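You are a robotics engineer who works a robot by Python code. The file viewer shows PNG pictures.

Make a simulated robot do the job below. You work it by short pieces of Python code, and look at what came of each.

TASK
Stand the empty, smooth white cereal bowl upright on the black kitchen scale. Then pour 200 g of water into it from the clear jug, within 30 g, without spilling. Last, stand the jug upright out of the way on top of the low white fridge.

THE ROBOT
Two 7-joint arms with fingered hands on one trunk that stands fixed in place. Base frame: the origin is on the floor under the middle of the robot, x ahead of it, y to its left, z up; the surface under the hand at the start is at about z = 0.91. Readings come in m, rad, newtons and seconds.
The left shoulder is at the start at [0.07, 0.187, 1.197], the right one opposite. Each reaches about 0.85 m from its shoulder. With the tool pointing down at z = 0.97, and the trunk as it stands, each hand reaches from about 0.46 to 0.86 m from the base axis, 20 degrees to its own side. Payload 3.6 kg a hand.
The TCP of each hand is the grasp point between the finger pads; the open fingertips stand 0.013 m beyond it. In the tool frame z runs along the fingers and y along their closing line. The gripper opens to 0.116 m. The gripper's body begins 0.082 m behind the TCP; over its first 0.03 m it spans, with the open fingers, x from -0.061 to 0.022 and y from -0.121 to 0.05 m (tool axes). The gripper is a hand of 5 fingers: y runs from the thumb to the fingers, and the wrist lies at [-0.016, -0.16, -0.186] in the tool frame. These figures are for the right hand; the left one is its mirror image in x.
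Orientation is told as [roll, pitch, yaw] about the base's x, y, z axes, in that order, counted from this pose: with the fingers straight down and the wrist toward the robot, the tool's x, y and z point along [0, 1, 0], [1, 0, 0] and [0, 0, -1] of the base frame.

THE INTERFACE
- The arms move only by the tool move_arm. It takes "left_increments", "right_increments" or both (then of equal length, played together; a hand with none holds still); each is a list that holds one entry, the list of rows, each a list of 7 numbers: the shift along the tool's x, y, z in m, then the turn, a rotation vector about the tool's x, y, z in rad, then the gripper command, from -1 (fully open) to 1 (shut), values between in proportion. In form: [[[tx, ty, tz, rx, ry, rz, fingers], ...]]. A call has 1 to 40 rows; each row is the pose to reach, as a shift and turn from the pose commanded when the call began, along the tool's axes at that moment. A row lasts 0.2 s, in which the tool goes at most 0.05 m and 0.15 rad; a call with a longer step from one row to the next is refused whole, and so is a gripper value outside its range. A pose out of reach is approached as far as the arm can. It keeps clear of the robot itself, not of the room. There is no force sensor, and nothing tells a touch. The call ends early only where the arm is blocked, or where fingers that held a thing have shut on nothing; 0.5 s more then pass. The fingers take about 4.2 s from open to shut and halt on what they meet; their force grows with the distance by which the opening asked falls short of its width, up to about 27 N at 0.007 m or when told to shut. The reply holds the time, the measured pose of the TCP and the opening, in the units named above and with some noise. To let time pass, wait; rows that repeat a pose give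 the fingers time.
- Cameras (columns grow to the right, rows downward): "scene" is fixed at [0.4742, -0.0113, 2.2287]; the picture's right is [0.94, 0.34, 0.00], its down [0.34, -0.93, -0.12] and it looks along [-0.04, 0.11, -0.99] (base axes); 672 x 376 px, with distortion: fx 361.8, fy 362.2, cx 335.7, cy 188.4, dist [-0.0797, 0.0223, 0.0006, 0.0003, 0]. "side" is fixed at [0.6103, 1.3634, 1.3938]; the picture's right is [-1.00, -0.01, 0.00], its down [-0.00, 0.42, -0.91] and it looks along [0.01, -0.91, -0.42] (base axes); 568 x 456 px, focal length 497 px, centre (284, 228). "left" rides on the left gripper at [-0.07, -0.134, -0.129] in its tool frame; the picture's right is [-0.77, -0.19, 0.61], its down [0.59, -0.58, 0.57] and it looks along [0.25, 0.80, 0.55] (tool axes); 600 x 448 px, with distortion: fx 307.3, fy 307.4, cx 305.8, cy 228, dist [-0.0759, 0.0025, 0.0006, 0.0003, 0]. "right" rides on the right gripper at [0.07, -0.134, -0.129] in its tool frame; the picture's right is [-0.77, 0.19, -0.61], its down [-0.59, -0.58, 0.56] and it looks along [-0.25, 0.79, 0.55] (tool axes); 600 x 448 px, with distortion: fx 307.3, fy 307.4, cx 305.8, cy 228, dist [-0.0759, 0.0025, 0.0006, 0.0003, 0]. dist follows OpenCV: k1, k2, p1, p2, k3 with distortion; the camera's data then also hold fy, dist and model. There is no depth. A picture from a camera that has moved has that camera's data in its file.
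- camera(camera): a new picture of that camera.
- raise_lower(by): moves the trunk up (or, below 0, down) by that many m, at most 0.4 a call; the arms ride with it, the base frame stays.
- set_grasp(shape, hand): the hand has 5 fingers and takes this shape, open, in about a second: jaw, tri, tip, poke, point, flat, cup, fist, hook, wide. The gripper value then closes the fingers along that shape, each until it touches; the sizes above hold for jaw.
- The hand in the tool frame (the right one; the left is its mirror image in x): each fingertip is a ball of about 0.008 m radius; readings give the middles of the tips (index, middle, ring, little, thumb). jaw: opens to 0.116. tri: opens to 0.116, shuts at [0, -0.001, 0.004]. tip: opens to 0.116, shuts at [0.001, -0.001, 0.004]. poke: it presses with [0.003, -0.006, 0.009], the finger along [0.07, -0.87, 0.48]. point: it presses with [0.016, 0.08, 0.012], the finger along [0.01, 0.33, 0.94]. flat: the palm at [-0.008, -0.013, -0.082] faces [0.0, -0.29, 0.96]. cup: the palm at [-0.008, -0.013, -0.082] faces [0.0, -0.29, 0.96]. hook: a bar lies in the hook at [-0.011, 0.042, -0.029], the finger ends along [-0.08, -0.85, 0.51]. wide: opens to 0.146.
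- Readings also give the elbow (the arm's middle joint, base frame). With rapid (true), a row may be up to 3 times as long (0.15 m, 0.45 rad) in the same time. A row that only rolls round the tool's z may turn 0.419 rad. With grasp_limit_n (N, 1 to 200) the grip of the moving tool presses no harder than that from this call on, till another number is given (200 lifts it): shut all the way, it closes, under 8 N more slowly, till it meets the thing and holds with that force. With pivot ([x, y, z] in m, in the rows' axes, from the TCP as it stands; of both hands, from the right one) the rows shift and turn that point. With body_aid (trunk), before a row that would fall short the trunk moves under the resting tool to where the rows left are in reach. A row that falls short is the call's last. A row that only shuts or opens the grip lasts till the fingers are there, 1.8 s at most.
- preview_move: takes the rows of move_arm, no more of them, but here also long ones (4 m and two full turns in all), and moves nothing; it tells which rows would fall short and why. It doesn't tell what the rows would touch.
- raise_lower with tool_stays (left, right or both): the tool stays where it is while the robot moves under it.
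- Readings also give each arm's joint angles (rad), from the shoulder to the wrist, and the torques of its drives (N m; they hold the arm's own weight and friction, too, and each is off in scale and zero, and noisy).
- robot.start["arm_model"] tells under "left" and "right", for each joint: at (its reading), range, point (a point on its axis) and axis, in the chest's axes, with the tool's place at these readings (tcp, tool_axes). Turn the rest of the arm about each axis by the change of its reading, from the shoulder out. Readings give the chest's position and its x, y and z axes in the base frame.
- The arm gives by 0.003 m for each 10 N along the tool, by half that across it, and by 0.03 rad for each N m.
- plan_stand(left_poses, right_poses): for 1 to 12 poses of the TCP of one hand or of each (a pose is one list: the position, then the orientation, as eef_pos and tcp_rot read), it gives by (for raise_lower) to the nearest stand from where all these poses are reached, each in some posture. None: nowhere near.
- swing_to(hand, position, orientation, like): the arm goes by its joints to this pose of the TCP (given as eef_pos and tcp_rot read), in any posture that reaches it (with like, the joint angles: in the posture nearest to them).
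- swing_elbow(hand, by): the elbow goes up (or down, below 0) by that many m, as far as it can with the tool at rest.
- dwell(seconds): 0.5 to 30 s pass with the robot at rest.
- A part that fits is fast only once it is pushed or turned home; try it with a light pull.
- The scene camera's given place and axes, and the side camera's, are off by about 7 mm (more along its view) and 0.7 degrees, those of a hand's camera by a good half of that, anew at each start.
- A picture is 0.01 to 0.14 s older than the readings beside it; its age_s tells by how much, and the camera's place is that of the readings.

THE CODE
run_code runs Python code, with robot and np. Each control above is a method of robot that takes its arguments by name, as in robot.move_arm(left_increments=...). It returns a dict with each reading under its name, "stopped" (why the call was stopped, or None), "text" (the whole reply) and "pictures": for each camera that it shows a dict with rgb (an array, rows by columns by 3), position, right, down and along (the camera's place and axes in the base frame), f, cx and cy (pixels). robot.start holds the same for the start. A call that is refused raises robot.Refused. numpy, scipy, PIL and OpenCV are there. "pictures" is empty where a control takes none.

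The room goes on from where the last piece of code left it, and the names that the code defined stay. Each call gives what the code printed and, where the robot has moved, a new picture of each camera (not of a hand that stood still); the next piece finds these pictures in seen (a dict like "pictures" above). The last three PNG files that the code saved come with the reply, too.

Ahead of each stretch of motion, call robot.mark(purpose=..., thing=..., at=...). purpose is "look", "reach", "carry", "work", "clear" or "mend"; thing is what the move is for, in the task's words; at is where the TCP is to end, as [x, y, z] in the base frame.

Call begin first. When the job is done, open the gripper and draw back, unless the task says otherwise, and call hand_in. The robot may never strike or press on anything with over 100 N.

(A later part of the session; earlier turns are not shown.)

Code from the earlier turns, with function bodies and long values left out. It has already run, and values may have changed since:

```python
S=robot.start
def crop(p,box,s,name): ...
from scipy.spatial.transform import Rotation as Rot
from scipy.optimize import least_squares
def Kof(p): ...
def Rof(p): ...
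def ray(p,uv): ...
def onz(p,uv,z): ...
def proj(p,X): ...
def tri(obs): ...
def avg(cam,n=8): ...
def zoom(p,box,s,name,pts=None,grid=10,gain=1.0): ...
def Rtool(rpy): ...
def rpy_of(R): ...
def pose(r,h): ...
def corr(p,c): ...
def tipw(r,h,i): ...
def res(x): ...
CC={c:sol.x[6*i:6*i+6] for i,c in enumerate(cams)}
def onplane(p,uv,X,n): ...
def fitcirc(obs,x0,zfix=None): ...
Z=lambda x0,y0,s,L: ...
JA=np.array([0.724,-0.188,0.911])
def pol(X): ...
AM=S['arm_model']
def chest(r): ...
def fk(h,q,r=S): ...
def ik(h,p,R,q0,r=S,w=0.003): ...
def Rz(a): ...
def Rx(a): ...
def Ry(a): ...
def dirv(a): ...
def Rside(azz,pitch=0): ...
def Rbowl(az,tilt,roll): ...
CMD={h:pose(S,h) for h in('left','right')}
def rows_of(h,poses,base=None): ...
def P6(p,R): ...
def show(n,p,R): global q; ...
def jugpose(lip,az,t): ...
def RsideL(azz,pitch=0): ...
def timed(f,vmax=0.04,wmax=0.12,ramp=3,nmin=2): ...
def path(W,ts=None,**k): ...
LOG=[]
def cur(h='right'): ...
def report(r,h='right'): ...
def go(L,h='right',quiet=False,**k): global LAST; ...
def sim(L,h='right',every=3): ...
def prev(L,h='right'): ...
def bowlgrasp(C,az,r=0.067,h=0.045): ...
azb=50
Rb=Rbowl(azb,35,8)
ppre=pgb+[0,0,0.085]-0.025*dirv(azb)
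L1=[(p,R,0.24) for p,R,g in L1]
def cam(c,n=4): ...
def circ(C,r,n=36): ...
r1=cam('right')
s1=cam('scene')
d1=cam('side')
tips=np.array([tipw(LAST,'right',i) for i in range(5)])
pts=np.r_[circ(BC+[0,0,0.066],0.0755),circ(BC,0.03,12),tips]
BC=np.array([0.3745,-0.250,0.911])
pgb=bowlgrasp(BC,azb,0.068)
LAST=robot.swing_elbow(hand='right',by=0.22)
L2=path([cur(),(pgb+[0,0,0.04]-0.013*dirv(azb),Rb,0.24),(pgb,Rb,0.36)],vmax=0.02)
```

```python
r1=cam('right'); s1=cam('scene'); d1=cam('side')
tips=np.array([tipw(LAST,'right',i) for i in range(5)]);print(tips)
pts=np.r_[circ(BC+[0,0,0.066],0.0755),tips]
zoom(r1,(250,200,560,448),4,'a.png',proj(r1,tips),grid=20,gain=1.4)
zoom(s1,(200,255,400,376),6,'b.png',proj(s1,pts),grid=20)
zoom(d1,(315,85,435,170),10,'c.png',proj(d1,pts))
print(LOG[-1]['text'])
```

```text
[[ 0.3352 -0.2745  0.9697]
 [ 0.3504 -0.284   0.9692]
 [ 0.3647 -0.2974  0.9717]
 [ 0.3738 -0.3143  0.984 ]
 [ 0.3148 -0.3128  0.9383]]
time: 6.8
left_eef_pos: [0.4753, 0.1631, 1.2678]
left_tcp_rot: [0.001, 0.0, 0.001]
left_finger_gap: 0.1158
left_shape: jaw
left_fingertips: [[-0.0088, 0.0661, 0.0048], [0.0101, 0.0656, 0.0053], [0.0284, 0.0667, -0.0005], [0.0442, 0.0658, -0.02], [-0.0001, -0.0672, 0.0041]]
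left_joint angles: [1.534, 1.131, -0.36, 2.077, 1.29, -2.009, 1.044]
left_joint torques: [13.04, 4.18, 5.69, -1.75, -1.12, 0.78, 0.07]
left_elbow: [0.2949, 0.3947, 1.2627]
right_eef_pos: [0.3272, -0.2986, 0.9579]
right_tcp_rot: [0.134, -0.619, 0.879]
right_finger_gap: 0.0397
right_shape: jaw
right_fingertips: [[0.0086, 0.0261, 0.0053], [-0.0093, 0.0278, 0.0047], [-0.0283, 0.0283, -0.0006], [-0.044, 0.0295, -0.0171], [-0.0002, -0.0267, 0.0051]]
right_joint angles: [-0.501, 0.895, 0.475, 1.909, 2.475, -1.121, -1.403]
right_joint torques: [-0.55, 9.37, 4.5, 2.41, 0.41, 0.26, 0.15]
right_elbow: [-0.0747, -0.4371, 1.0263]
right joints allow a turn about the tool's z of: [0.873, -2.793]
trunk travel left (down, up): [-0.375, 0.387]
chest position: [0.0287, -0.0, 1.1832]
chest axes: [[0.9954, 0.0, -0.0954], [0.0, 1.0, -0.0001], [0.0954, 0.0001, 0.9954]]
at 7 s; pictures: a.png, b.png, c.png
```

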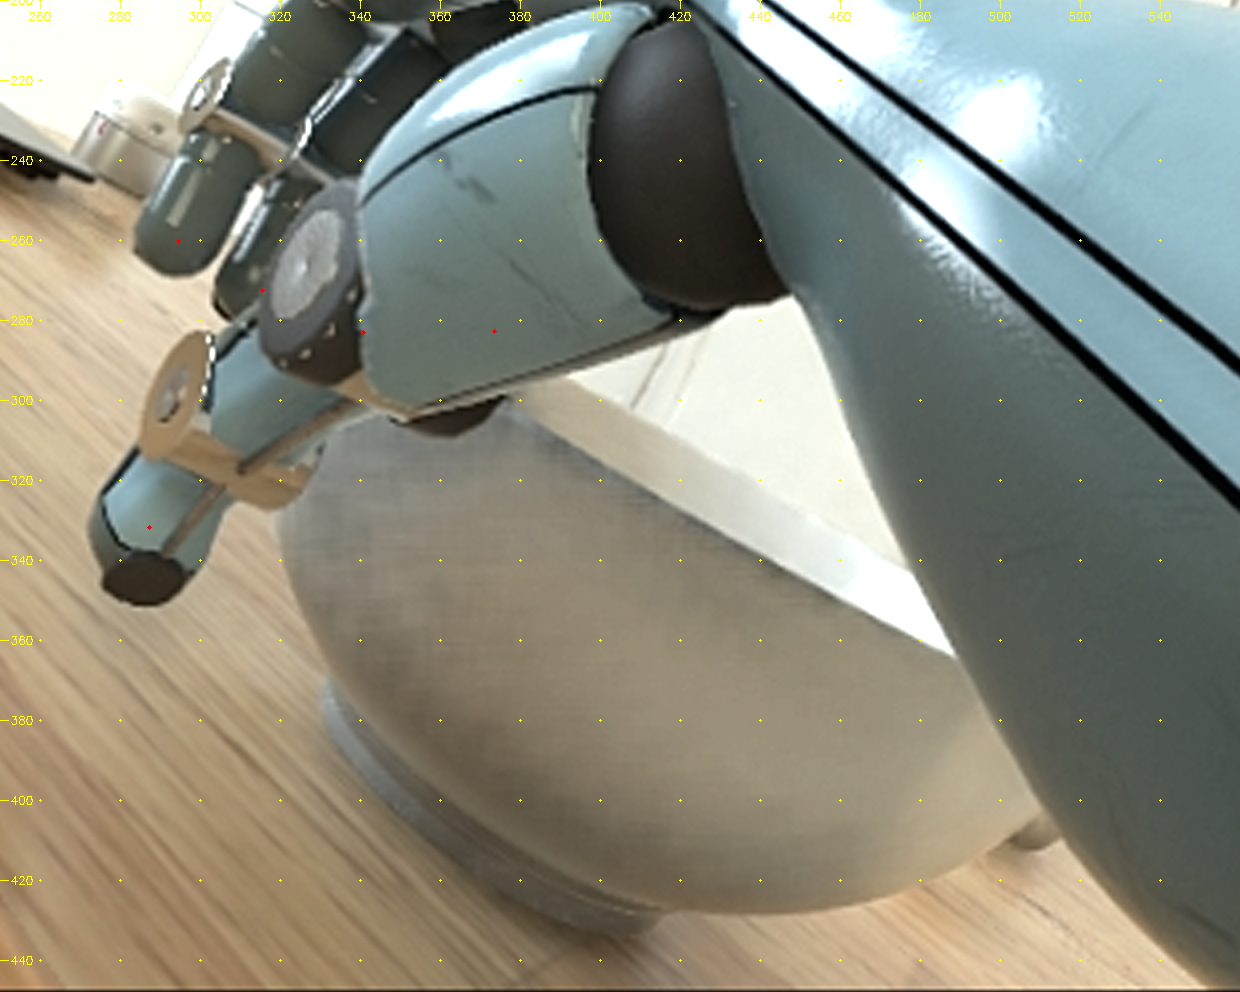

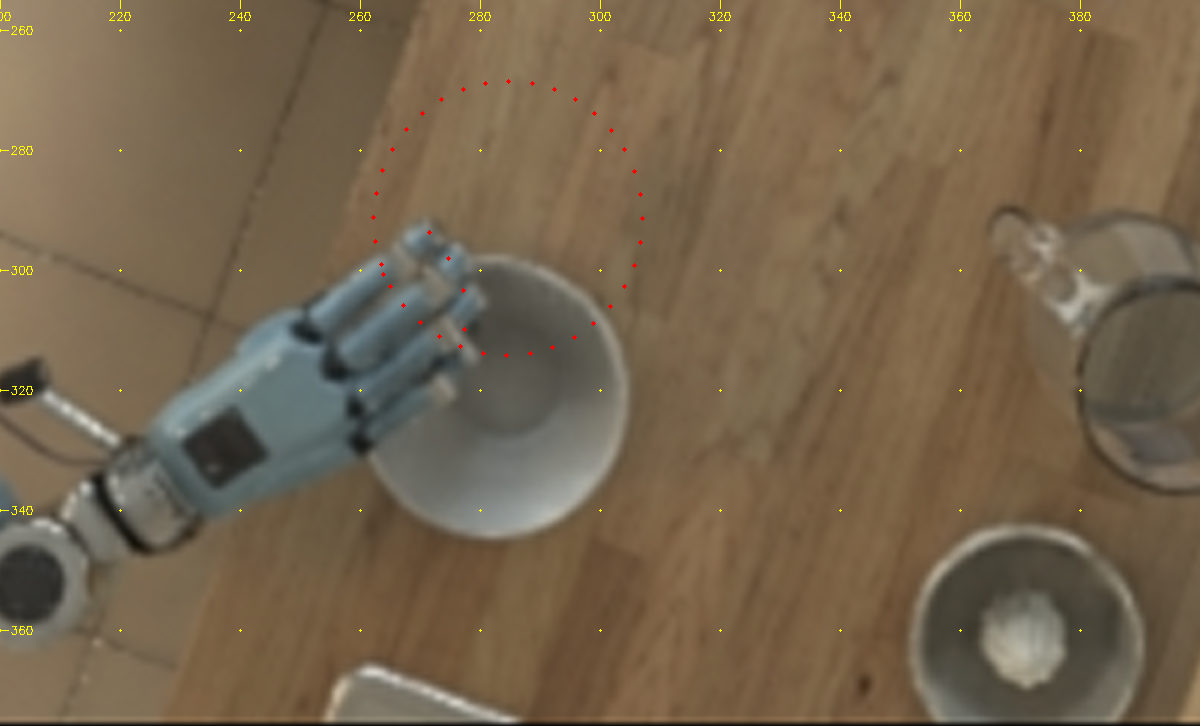

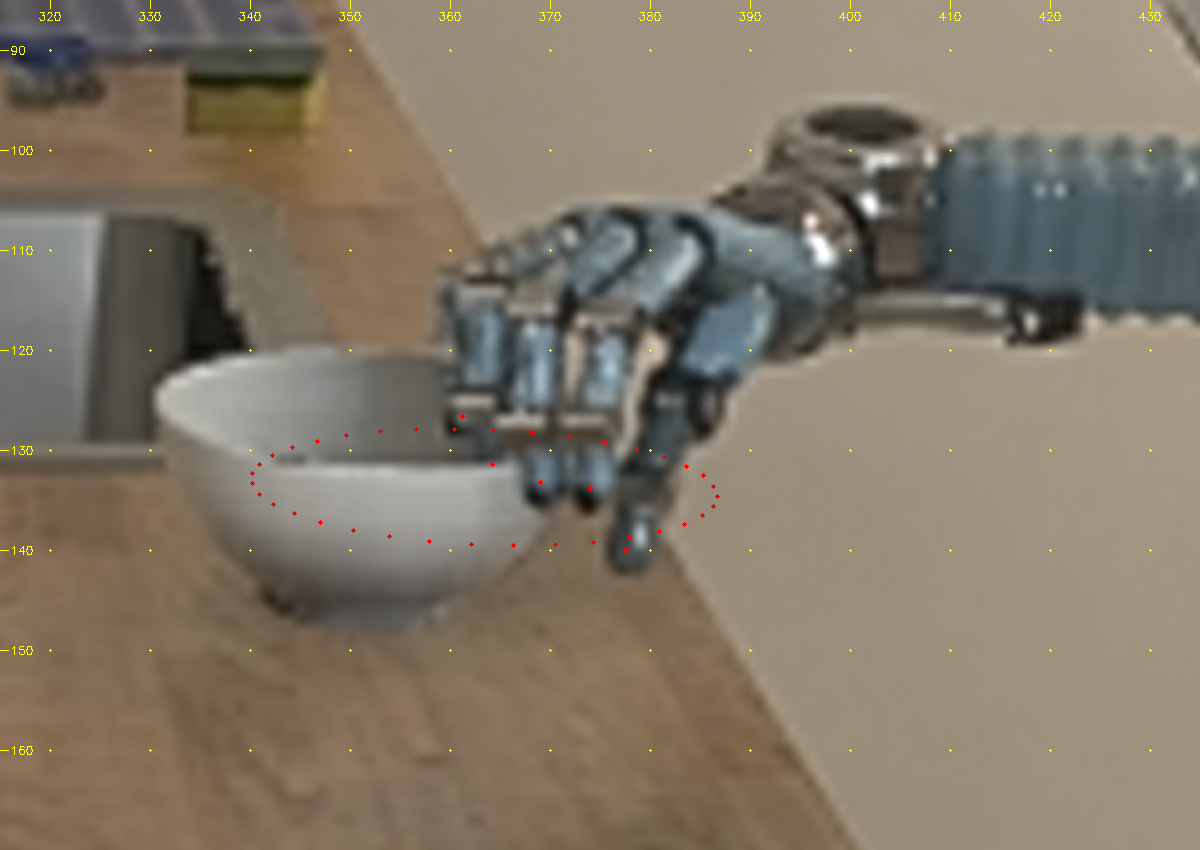

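```python
x,e=fitcirc([(s1,Z(200,255,6,[(500,254),(570,280),(612,330),(628,395),(610,468),(560,521),(495,538),(430,523),(382,478)])),(d1,Z(315,85,10,[(155,400),(230,358),(330,347),(420,355)]))],[0.40,-0.35,0.977,0.075]);print(x,e)
print(fitcirc([(s1,Z(200,255,6,[(500,254),(570,280),(612,330),(628,395),(610,468),(560,521),(495,538),(430,523),(382,478)]))],[0.40,-0.35,0.977,0.075],0.977))
BC=np.array([x[0],x[1],0.911])
def ik(h,p,R,q0,r=S,w=0.003,m=0.42):
    lo,hi=np.array(AM[h]['range']).T
    def f(q):
        a,B,_=fk(h,q,r); return np.r_[a-p,0.3*Rot.from_matrix(B@R.T).as_rotvec(),w*(q-q0),1.2*w*np.maximum(0,np.maximum(lo+m-q,q-hi+m))]
    s=least_squares(f,np.clip(q0,lo+1e-3,hi-1e-3),bounds=(lo,hi)); return s.x,np.linalg.norm(s.fun[:6])
prof=np.array([[0.03,0.004],[0.045,0.011],[0.057,0.024],[0.065,0.038],[0.0697,0.051],[0.0725,0.065]])
prof=np.array([np.interp(np.linspace(0,5,100),range(6),prof[:,i]) for i in(0,1)]).T
def bowlclear(p,R,C,tips):
    X=p+np.array(tips)@R.T-C; rz=np.c_[np.hypot(X[:,0],X[:,1]),X[:,2]]
    return np.min(np.linalg.norm(rz[:,None]-prof[None],axis=2),1)-0.0105
pgb=bowlgrasp(BC,azb,0.068)+0.002*dirv(azb+90)
p0=CMD['right'][0]
L3=path([cur(),(p0+[0,0,0.04]+0.003*dirv(150),Rb,0.2),((p0+pgb)/2+[0,0,0.068]-0.02*dirv(azb),Rb,0.2),(pgb+[0,0,0.04]-0.011*dirv(azb),Rb,0.2),(pgb,Rb,0.24)],vmax=0.025)
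for p,R,g in L3: print(p,bowlclear(p,R,BC,LAST['right_fingertips']))
sim(L3)
zoom(r1,(250,200,560,448),4,'a.png',proj(r1,np.r_[circ(BC+[0,0,0.067],0.0745),circ(BC,0.032)]),grid=20,gain=1.2)
```

```text
[ 0.4005 -0.3433  0.9826  0.0766] [-0.3 -0.1  0.1  0.2 -0.  -0.4 -0.2 -0.1  0.4  0.4  0.1 -0.2  0.3]
(array([ 0.4004, -0.3448,  0.9706,  0.077 ]), array([-0.3, -0. ,  0.2,  0.3,  0. , -0.3, -0.1, -0.1,  0.4]))
[ 0.3259 -0.2979  0.9598] [ 0.0136 -0.0033  0.0018  0.0228  0.0184]
[ 0.325  -0.2972  0.9714] [ 0.0153 -0.0006  0.0044  0.0268  0.0155]
[ 0.3237 -0.2967  0.9906] [0.0265 0.0166 0.0196 0.0395 0.0125]
[ 0.3238 -0.308   1.0089] [0.0376 0.0335 0.0397 0.0587 0.0129]
[ 0.3243 -0.3292  1.0181] [0.0435 0.0441 0.0532 0.0699 0.0173]
[ 0.3251 -0.3517  1.0234] [0.0487 0.0514 0.0593 0.0706 0.0229]
[ 0.329  -0.3739  1.0204] [0.0462 0.0491 0.0537 0.0624 0.0232]
[ 0.3374 -0.3918  1.0085] [0.0354 0.0376 0.0392 0.0481 0.0183]
[ 0.3456 -0.3986  0.989 ] [0.019  0.0214 0.0203 0.0283 0.0147]
[ 0.3491 -0.3959  0.9703] [0.011  0.0153 0.0103 0.0099 0.0147]
[ 0.3504 -0.3919  0.9595] [0.0119 0.017  0.0118 0.0017 0.015 ]
[ 0.3507 -0.3902  0.956 ] [0.0123 0.0174 0.0129 0.0008 0.0151]
0 [ 0.326 -0.298  0.96 ] e0.0000 [-0.5   0.89  0.48  1.92  2.47 -1.12 -1.38] elb [-0.07 -0.44  1.03] wr [ 0.21 -0.51  1.02]
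3 [ 0.324 -0.308  1.009] e0.0000 [-0.52  0.92  0.62  1.96  2.49 -1.15 -1.25] elb [-0.08 -0.45  1.04] wr [ 0.2  -0.52  1.07]
6 [ 0.329 -0.374  1.02 ] e0.0000 [-0.41  0.95  0.7   1.71  2.49 -1.36 -1.23] elb [-0.05 -0.45  1.04] wr [ 0.21 -0.58  1.08]
9 [ 0.349 -0.396  0.97 ] e0.0000 [-0.28  0.93  0.59  1.51  2.43 -1.45 -1.35] elb [-0.02 -0.45  1.02] wr [ 0.23 -0.6   1.03]
11 [ 0.351 -0.39   0.956] e0.0000 [-0.27  0.91  0.56  1.51  2.41 -1.44 -1.37] elb [-0.02 -0.45  1.01] wr [ 0.23 -0.6   1.01]
at 7 s; pictures: a.png
```

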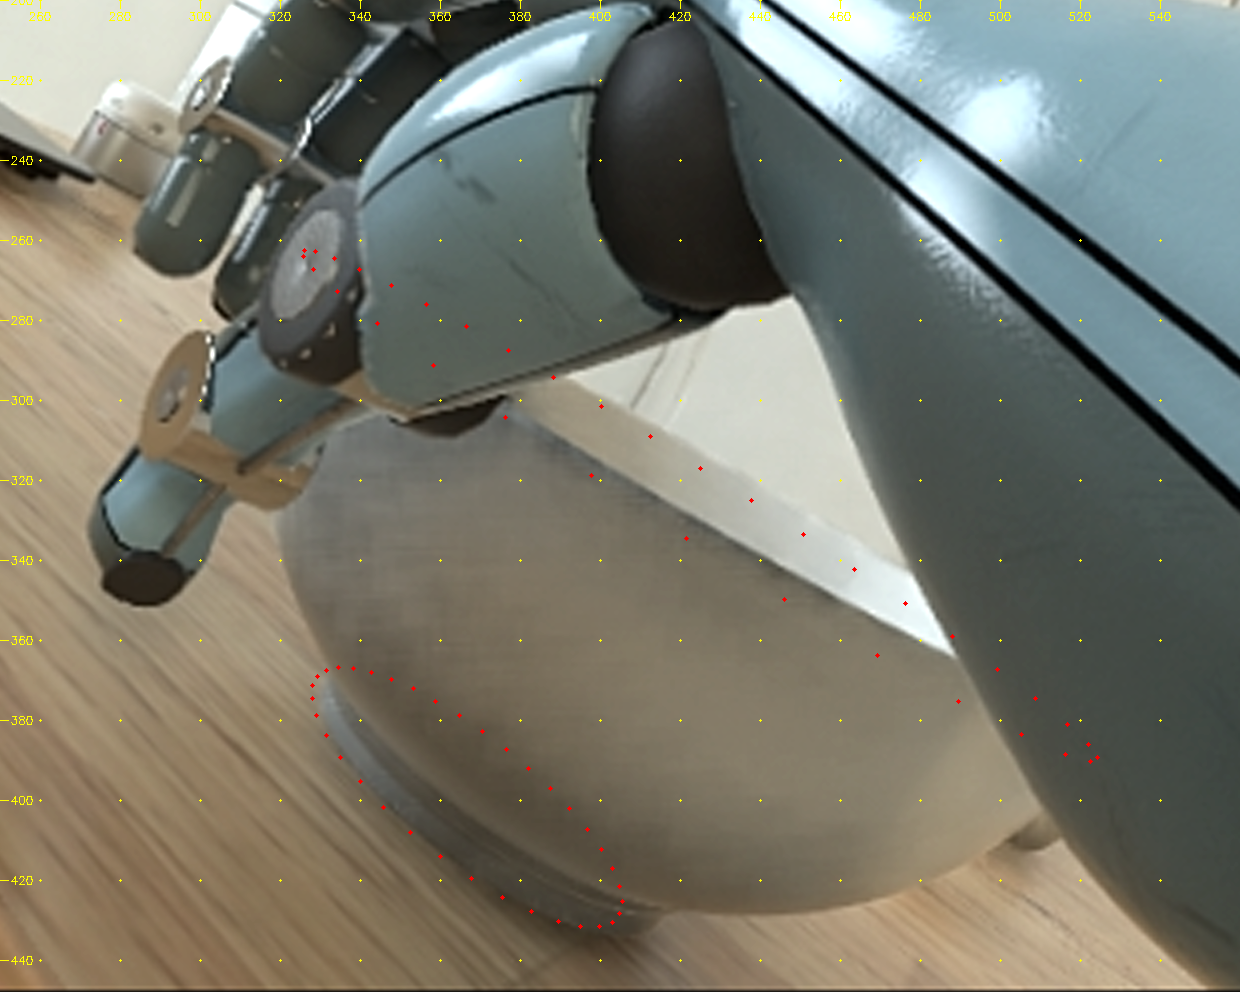

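```python
BC=np.array([0.400,-0.3455,0.911])
pgb=bowlgrasp(BC,azb,0.067,0.047)+0.005*dirv(azb+90)
ppre=pgb+[0,0,0.035]-0.009*dirv(azb)
La=[(p0+[0,0,z]+z*0.12*dirv(130),Rb,0.36) for z in(0.002,0.007,0.014,0.024,0.038)]
Lb=path([La[-1],(p0+[0,-0.012,0.056],Rb,0.16),((p0+pgb)/2+[0,0,0.066]-0.02*dirv(azb),Rb,0.16),(ppre,Rb,0.16)],vmax=0.022,ramp=1)
L3=La+[(p,R,0.16) for p,R,g in Lb]
for p,R,g in L3+[(pgb,Rb,0)]: print(p,bowlclear(p,R,BC,LAST['right_fingertips']))
robot.mark(purpose='mend',thing='white cereal bowl',at=pgb.tolist())
r=go(L3)
def bowlview(C):
    global r1,s1,d1
    r1=cam('right'); s1=cam('scene'); d1=cam('side')
    tips=np.array([tipw(LAST,'right',i) for i in range(5)])
    pts=np.r_[circ(C+[0,0,0.068],0.0748),circ(C,0.032,12),tips]
    zoom(r1,(170,190,450,430),4,'a.png',proj(r1,pts),grid=20,gain=1.2)
    u,v=proj(s1,C)[0].astype(int);zoom(s1,(u-70,v-50,u+50,v+50),8,'b.png',proj(s1,pts),grid=20)
    u,v=proj(d1,C)[0].astype(int);zoom(d1,(u-50,v-65,u+70,v+15),8,'c.png',proj(d1,pts))
bowlview(BC)
```

```text
[ 0.326  -0.2981  0.958 ] [ 0.015  -0.0018  0.0002  0.0212  0.0191]
[ 0.3257 -0.2976  0.963 ] [ 0.0149 -0.0022  0.0006  0.0222  0.0179]
[ 0.3251 -0.2969  0.97  ] [ 0.0163 -0.0002  0.0023  0.0249  0.0162]
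[ 0.3243 -0.296   0.98  ] [0.021  0.0077 0.0093 0.0304 0.0146]
[ 0.3233 -0.2947  0.994 ] [0.031  0.0209 0.0219 0.0406 0.0136]
[ 0.3249 -0.3005  1.0029] [0.0348 0.028  0.0319 0.051  0.0112]
[ 0.3261 -0.3175  1.015 ] [0.0414 0.04   0.048  0.0671 0.0142]
[ 0.3252 -0.3381  1.0206] [0.0457 0.0476 0.057  0.0721 0.0188]
[ 0.3245 -0.3593  1.023 ] [0.0483 0.051  0.0582 0.0687 0.0235]
[ 0.3294 -0.3782  1.0154] [0.0414 0.0446 0.0489 0.0573 0.0199]
[ 0.3381 -0.3913  1.0011] [0.029  0.0323 0.0337 0.0411 0.0133]
[ 0.3427 -0.3966  0.993 ] [0.0225 0.0256 0.0253 0.0325 0.0128]
[ 0.3485 -0.3898  0.958 ] [0.0125 0.019  0.0153 0.004  0.0136]
t 9.7 stopped None pos [ 0.3431 -0.398   0.9923] err [ 0.0004 -0.0014 -0.0007] rot err [0.0029 0.0001 0.0027] gap 0.0484
 q [-0.323, 0.967, 0.623, 1.548, 2.475, -1.435, -1.318] elbow [-0.0252, -0.4585, 1.0269] tq [1.85, 13.18, 6.44, 3.45, 1.8, 0.32, 0.21] chest [0.0286, -0.0008, 1.1834]
 tips [[0.0089, 0.0319, 0.0048], [-0.0102, 0.0326, 0.0049], [-0.0277, 0.0326, -0.0009], [-0.0444, 0.0352, -0.0159], [-0.0001, -0.0329, 0.0043]]
at 10 s; pictures: scene, right, side, a.png, b.png, c.png
```

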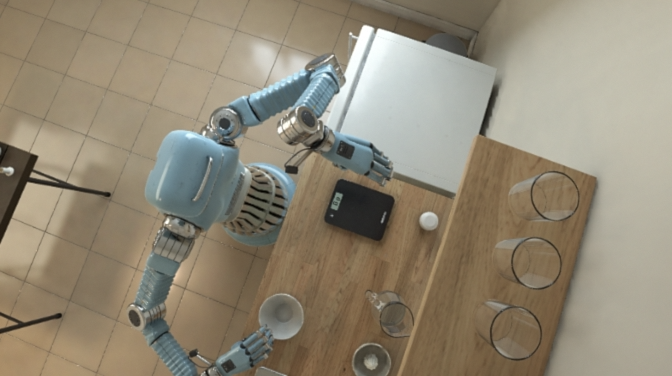

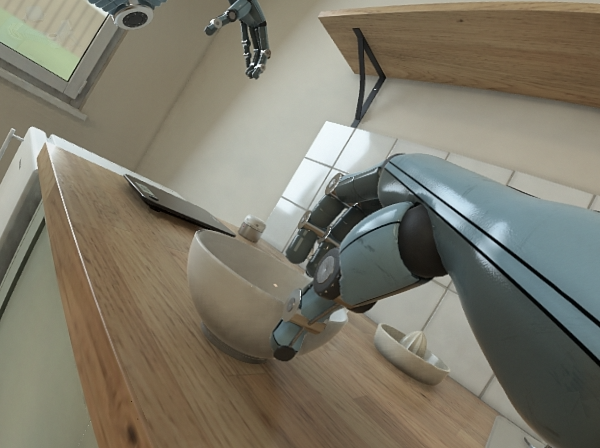

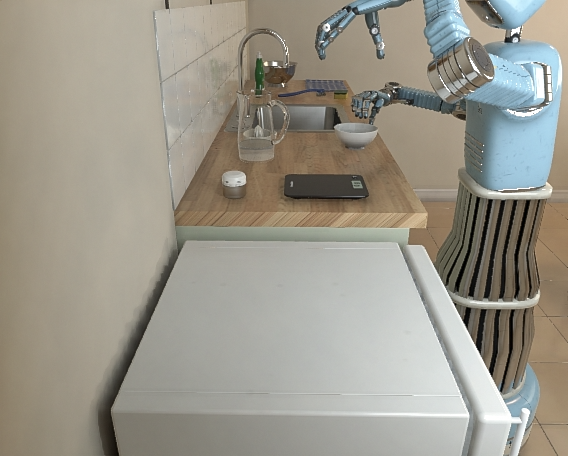

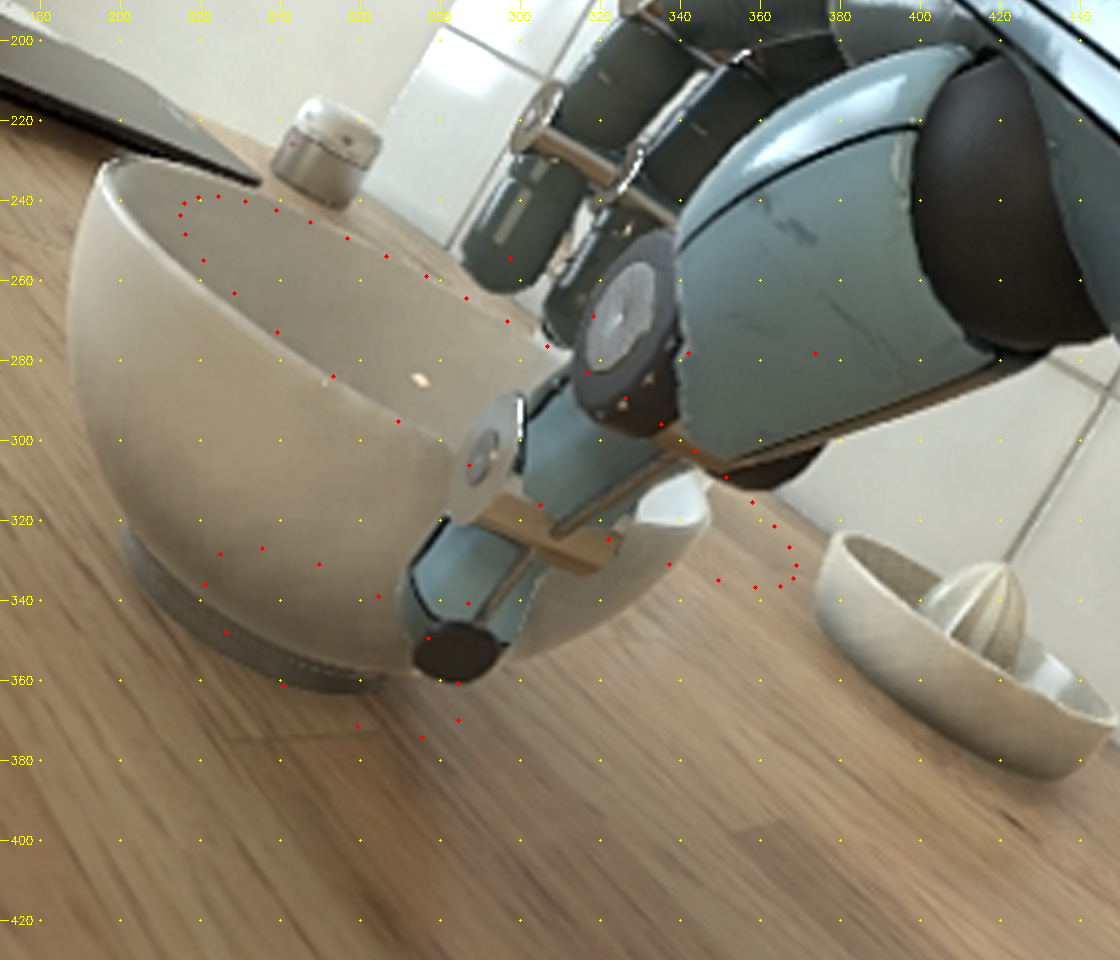

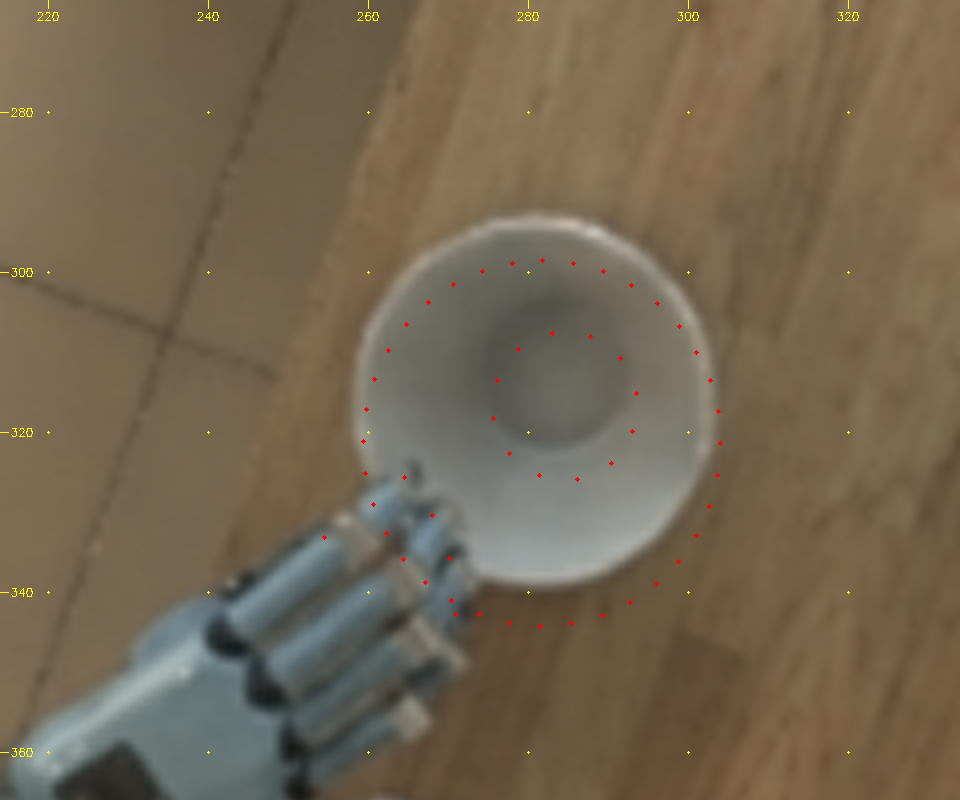

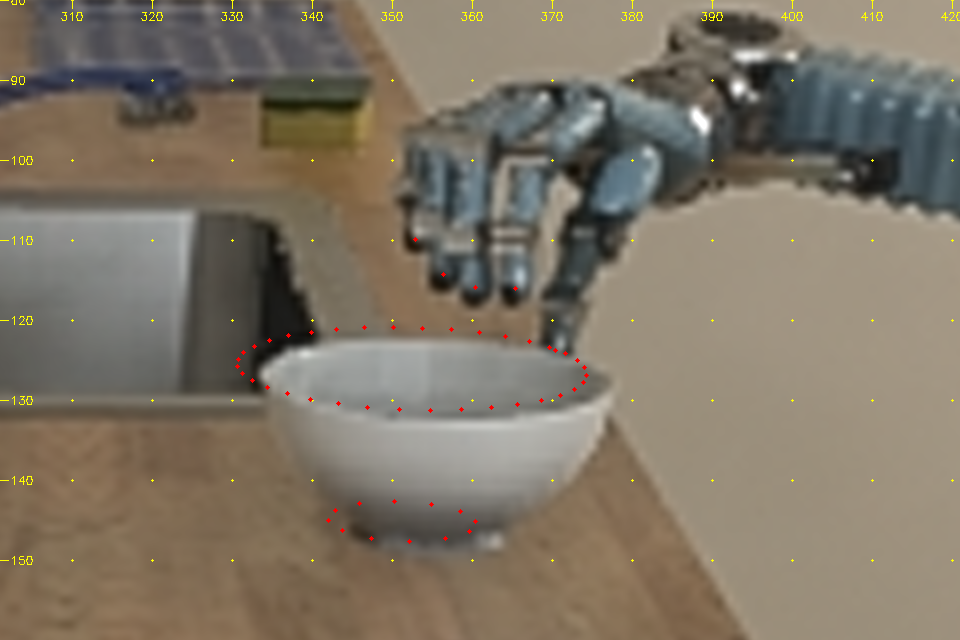

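```python
x,e=fitcirc([(s1,Z(214,266,8,[(353,400),(540,211),(719,400),(540,590),(410,264),(668,270),(665,535)])),
(r1,Z(170,190,4,[(98,172),(130,156),(220,181),(330,222),(450,280),(711,500),(680,528),(150,255),(250,337),(380,420)])),
(d1,Z(301,80,8,[(258,375),(612,385),(430,337)]))],[0.39,-0.33,0.978,0.075]);print(x,e)
assert np.abs(e).max()<2.5 and abs(x[2]-0.978)<0.004
BC=np.array([x[0],x[1],0.911])
pgb=bowlgrasp(BC,azb,0.067,0.0465)+0.004*dirv(azb+90)
L4=path([cur(),(pgb+[0,0,0.022]-0.006*dirv(azb),Rb,0.16),(pgb,Rb,0.16)],vmax=0.014,ramp=2)
for p,R,g in L4: print(p,bowlclear(p,R,BC,LAST['right_fingertips']))
robot.mark(purpose='reach',thing='white cereal bowl',at=pgb.tolist())
r=go(L4); bowlview(BC)
```

```text
[ 0.3911 -0.3278  0.9776  0.0758] [-0.4  0.2 -0.2 -1.4  0.1  0.3 -1.   0.3  0.4  1.1 -0.5 -2.1 -0.4  2.3 -0.9 -1.  -0.9  0.   0.4 -0.2]
[ 0.3416 -0.394   0.9921] [0.0257 0.0244 0.0233 0.034  0.0247]
[ 0.3387 -0.3863  0.9884] [0.0242 0.0248 0.0226 0.03   0.0214]
[ 0.3366 -0.3778  0.9804] [0.0202 0.024  0.0213 0.0236 0.0184]
[ 0.3375 -0.374   0.9691] [0.0168 0.0231 0.0191 0.0151 0.0185]
[ 0.3395 -0.3728  0.9604] [0.0171 0.0236 0.0188 0.0095 0.0194]
[ 0.3404 -0.3727  0.9575] [0.0174 0.0236 0.0186 0.008  0.02  ]
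t 11.4 stopped None pos [ 0.3412 -0.3725  0.9571] err [ 0.0008  0.0002 -0.0004] rot err [ 0.0026 -0.0018  0.0016] gap 0.0484
 q [-0.333, 0.897, 0.56, 1.6, 2.429, -1.384, -1.368] elbow [-0.0325, -0.4449, 1.0091] tq [2.19, 12.38, 5.27, 4.04, 1.87, 0.26, 0.08] chest [0.0288, -0.0008, 1.183]
 tips [[0.0089, 0.0319, 0.0048], [-0.0102, 0.0326, 0.0049], [-0.0277, 0.0326, -0.0009], [-0.0444, 0.0352, -0.0159], [-0.0001, -0.0329, 0.0043]]
at 11 s; pictures: scene, right, side, a.png, b.png, c.png
```

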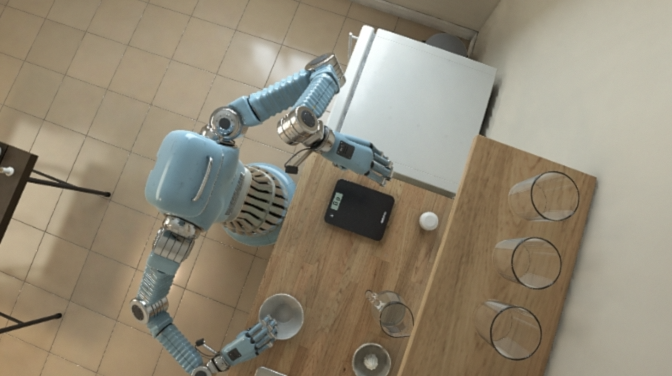

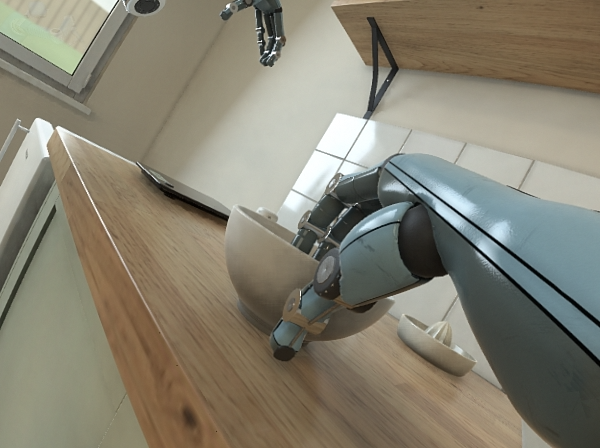

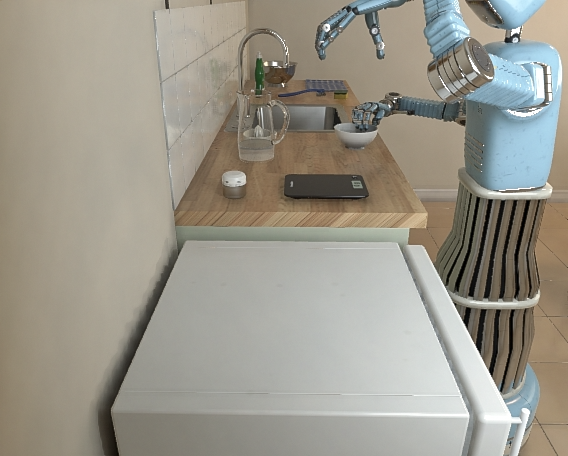

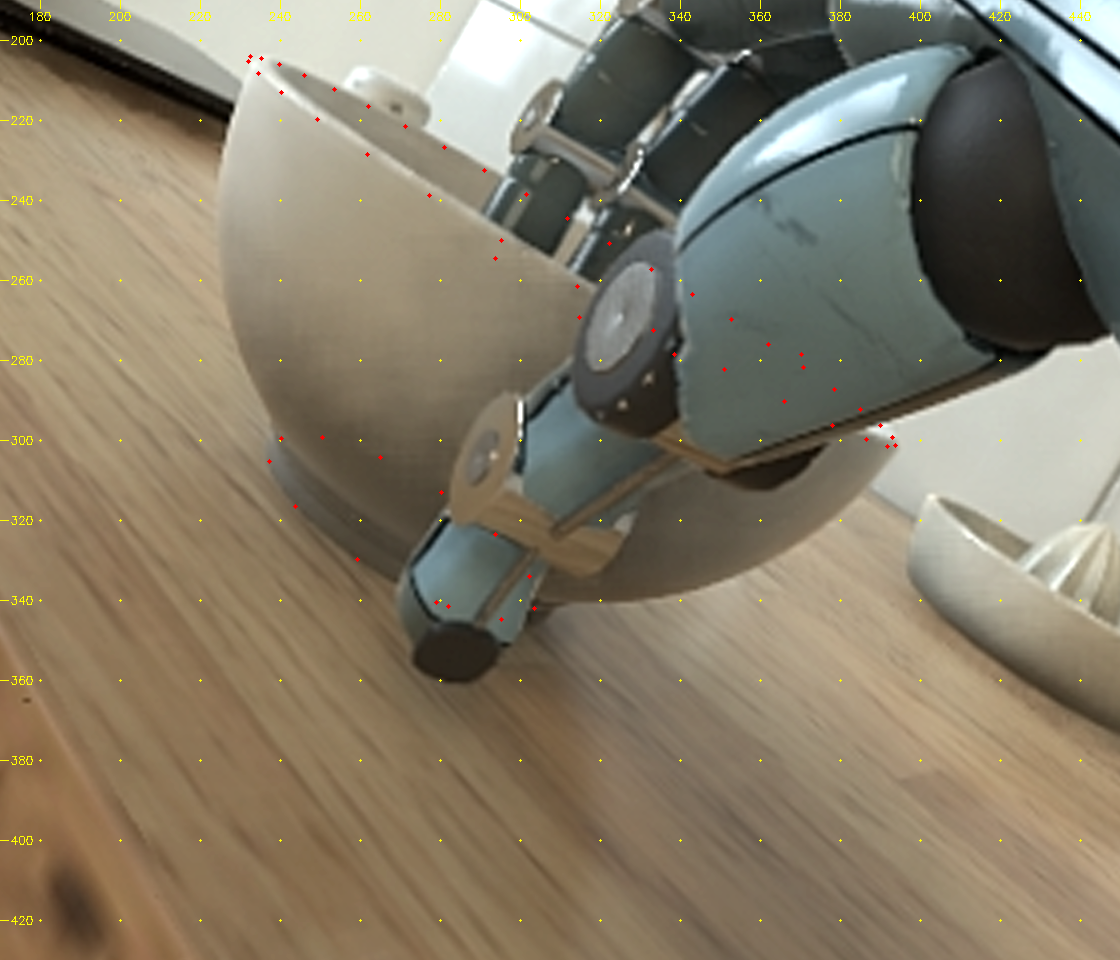

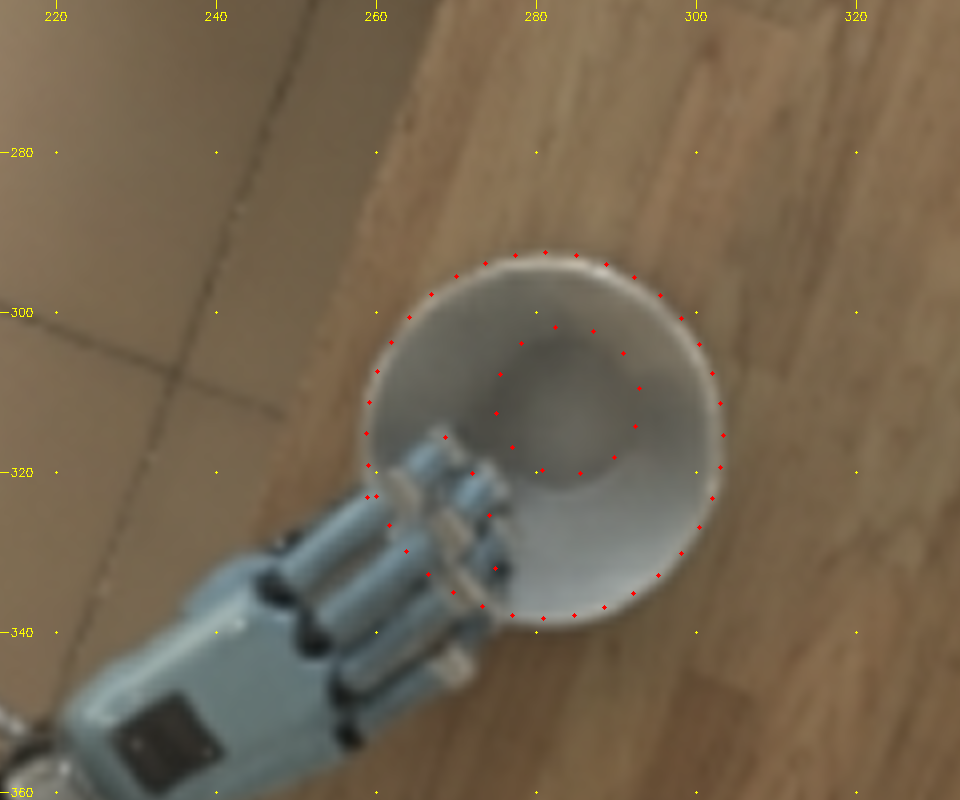

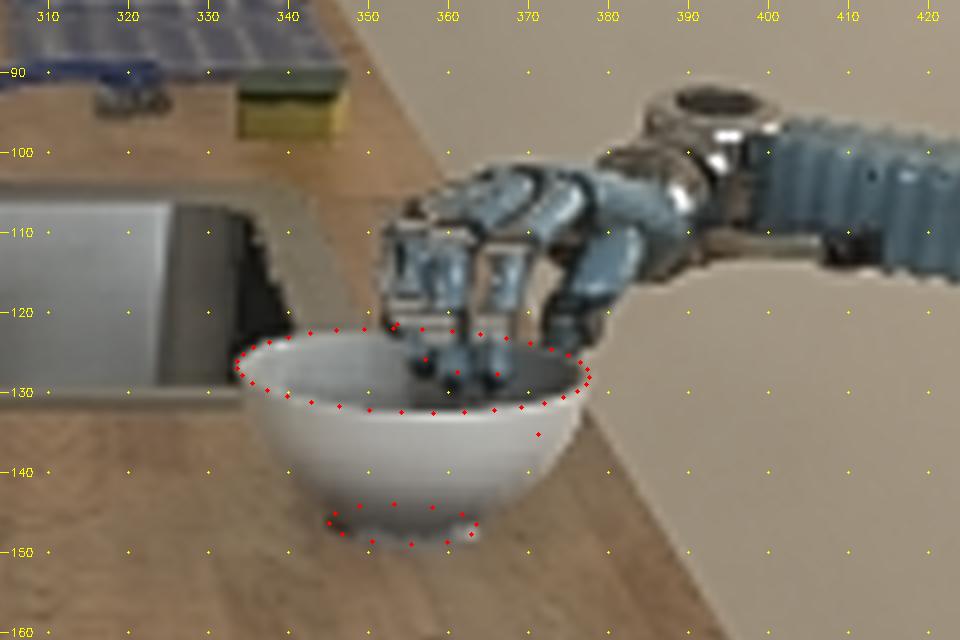

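```python
r=go([(pgb,Rb,1.0)]); bowlview(BC)
```

```text
t 13.9 stopped None pos [ 0.3409 -0.3724  0.9572] err [ 0.0005  0.0003 -0.0003] rot err [ 0.0049 -0.0037  0.0006] gap 0.0041
 q [-0.335, 0.895, 0.562, 1.6, 2.431, -1.386, -1.37] elbow [-0.0311, -0.4469, 1.0138] tq [2.45, 11.9, 5.49, 3.24, 1.67, 0.11, 0.07] chest [0.0288, -0.0007, 1.183]
 tips [[0.0084, 0.0056, 0.0049], [-0.0104, 0.0022, 0.0033], [-0.0278, 0.0067, -0.0013], [-0.0437, 0.0201, -0.0164], [-0.0005, -0.0121, 0.0013]]
at 14 s; pictures: scene, right, side, a.png, b.png, c.png
```

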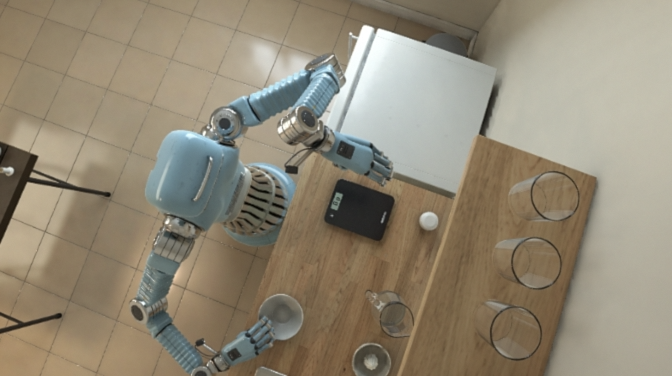

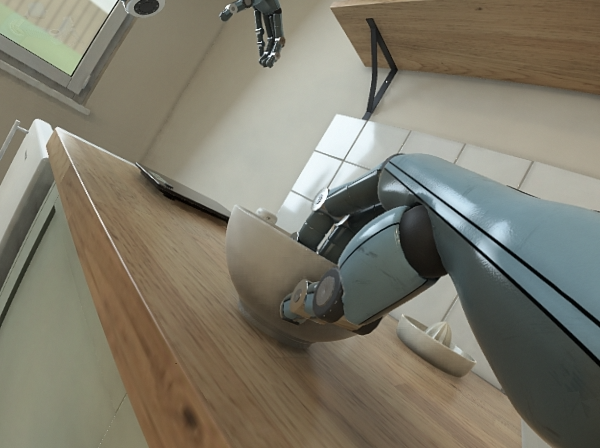

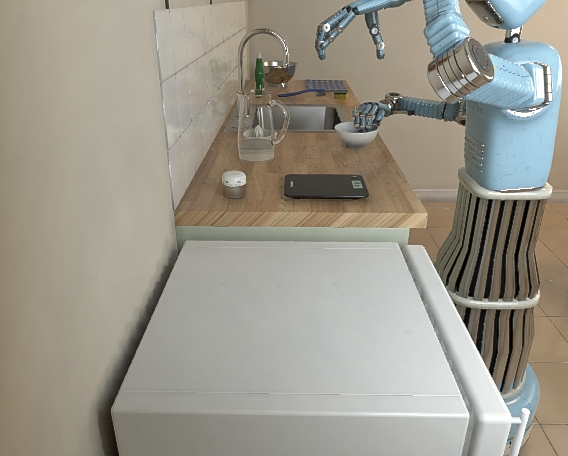

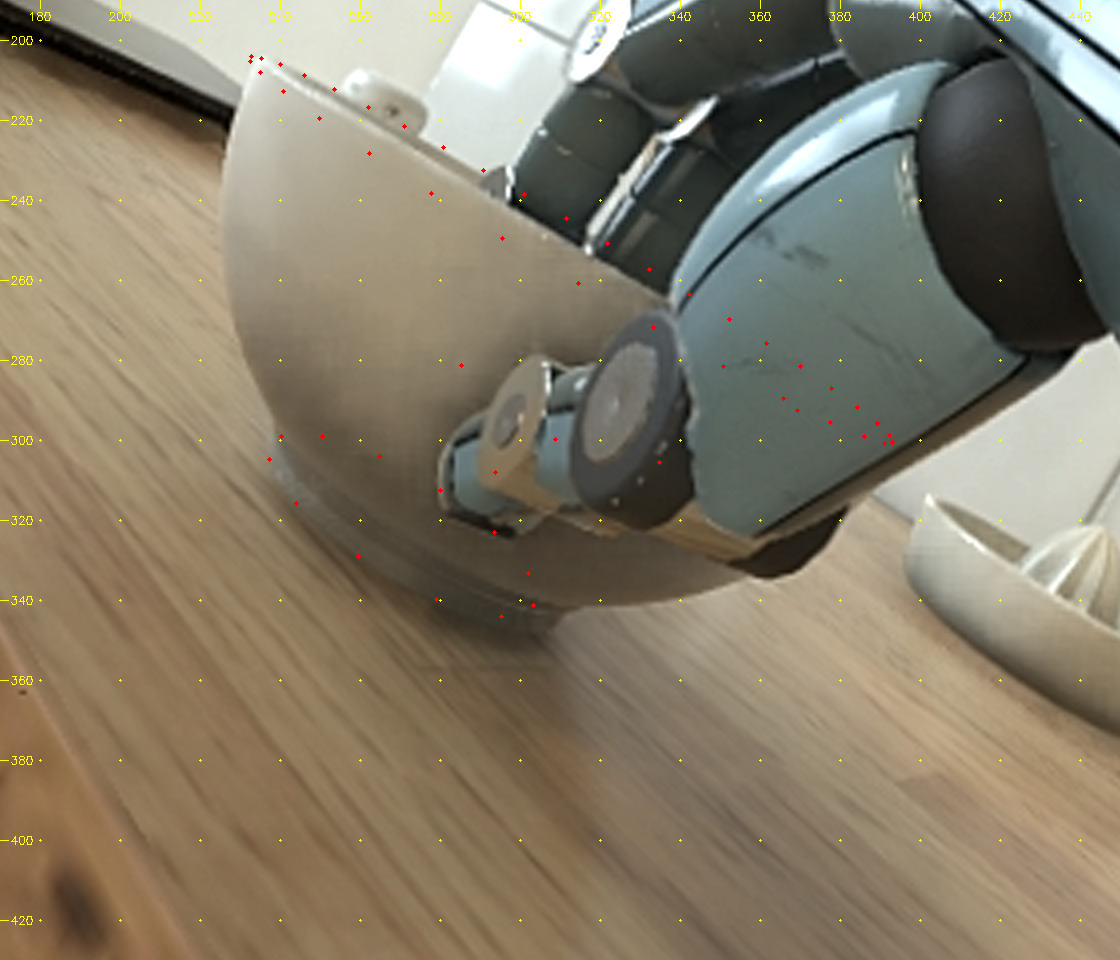

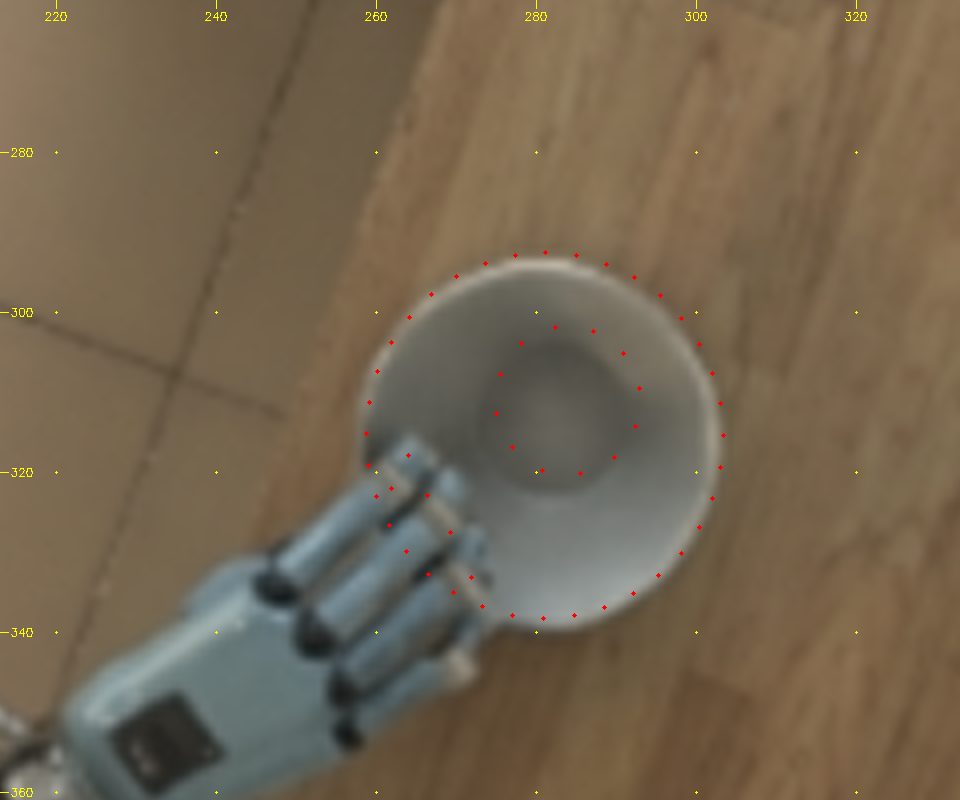

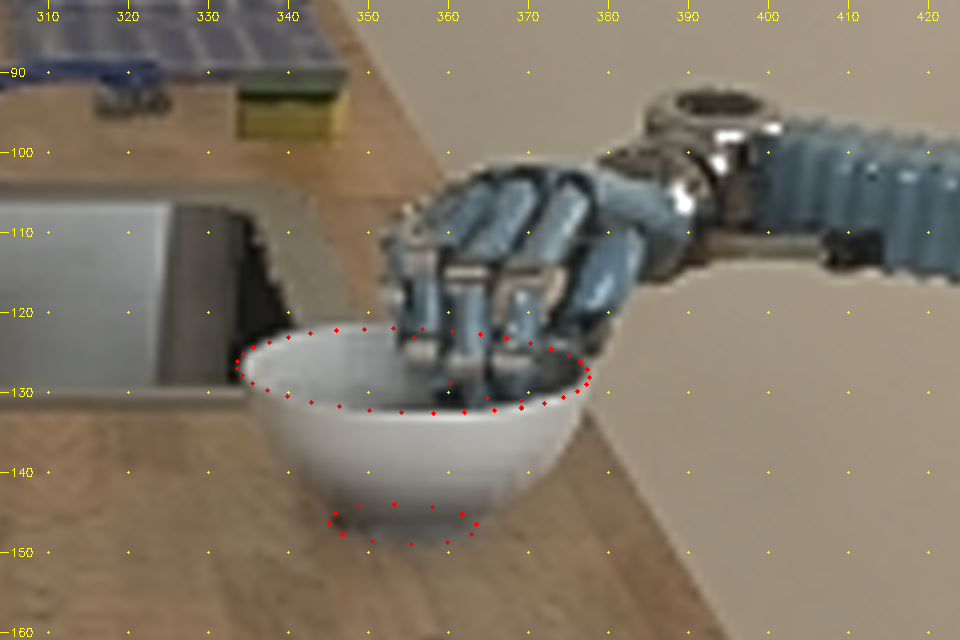

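```python
SC=np.array([0.538,0.100,0.929])
offb=Rb.T@(BC-pgb)
def bowlplace(az,dz=0): 
    R=Rz(az-azb)@Rb; return SC-R@offb+[0,0,dz],R
pl1=pgb+[0.01,0.02,0.05]
for az in(50,70):
    print(az); p,R=bowlplace(az)
    sim(path([cur(),(pl1,Rb,1),(p+[-0.02,-0.05,0.05],R,1),(p,R,1)]),every=4)
robot.mark(purpose='carry',thing='white cereal bowl',at=bowlplace(60)[0].tolist())
r=go(path([cur(),(pgb+[0.001,0.002,0.025],Rb,1),(pl1,Rb,1)],vmax=0.018,ramp=2)); bowlview(pl1+Rb@offb)
```

```text
50
0 [ 0.341 -0.371  0.964] e0.0000 [-0.34  0.9   0.57  1.62  2.43 -1.37 -1.35] elb [-0.04 -0.45  1.01] wr [ 0.22 -0.58  1.02]
4 [ 0.378 -0.277  1.017] e0.0000 [-0.32  0.95  0.5   1.98  2.36 -1.04 -1.11] elb [-0.02 -0.45  1.02] wr [ 0.26 -0.48  1.07]
8 [ 0.424 -0.128  1.024] e0.0000 [-0.05  1.09  0.03  2.26  2.01 -0.5  -0.75] elb [ 0.05 -0.47  1.03] wr [ 0.3  -0.34  1.08]
12 [0.473 0.02  1.02 ] e0.0000 [ 0.39  0.7  -0.36  2.24  1.03 -0.62 -0.  ] elb [ 0.17 -0.38  0.96] wr [ 0.35 -0.19  1.08]
15 [0.487 0.055 0.976] e0.0000 [ 0.4   0.59 -0.47  2.11  0.94 -0.55 -0.08] elb [ 0.18 -0.35  0.94] wr [ 0.37 -0.15  1.03]
70
0 [ 0.341 -0.371  0.964] e0.0000 [-0.34  0.9   0.57  1.62  2.43 -1.37 -1.35] elb [-0.04 -0.45  1.01] wr [ 0.22 -0.58  1.02]
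4 [ 0.381 -0.281  1.017] e0.0000 [-0.23  0.98  0.46  1.88  2.4  -1.16 -1.15] elb [-0.   -0.46  1.02] wr [ 0.28 -0.5   1.07]
8 [ 0.436 -0.137  1.024] e0.0000 [ 0.15  0.98  0.03  2.    2.2  -0.89 -0.95] elb [ 0.1  -0.45  1.01] wr [ 0.37 -0.37  1.08]
12 [0.492 0.006 1.019] e0.0000 [ 0.58  0.78 -0.38  1.86  1.95 -0.78 -0.81] elb [ 0.22 -0.39  1.  ] wr [ 0.45 -0.23  1.08]
15 [0.506 0.04  0.975] e0.0000 [ 0.6   0.66 -0.46  1.74  1.91 -0.75 -0.91] elb [ 0.23 -0.35  0.97] wr [ 0.46 -0.2   1.03]
t 15.5 stopped None pos [ 0.3511 -0.3534  1.0077] err [ 0.0007 -0.0007  0.0002] rot err [-0.0033  0.0021 -0.    ] gap 0.0044
 q [-0.354, 0.944, 0.625, 1.749, 2.442, -1.295, -1.22] elbow [-0.0352, -0.4553, 1.0283] tq [4.23, 12.29, 6.92, 3.81, 2.65, 0.75, 0.15] chest [0.0289, -0.0009, 1.183]
 tips [[0.0087, 0.0059, 0.0047], [-0.0111, 0.002, 0.0048], [-0.0275, 0.0043, -0.002], [-0.0428, 0.019, -0.0167], [0.0006, -0.0135, 0.0029]]
at 15 s; pictures: scene, right, side, a.png, b.png, c.png
```

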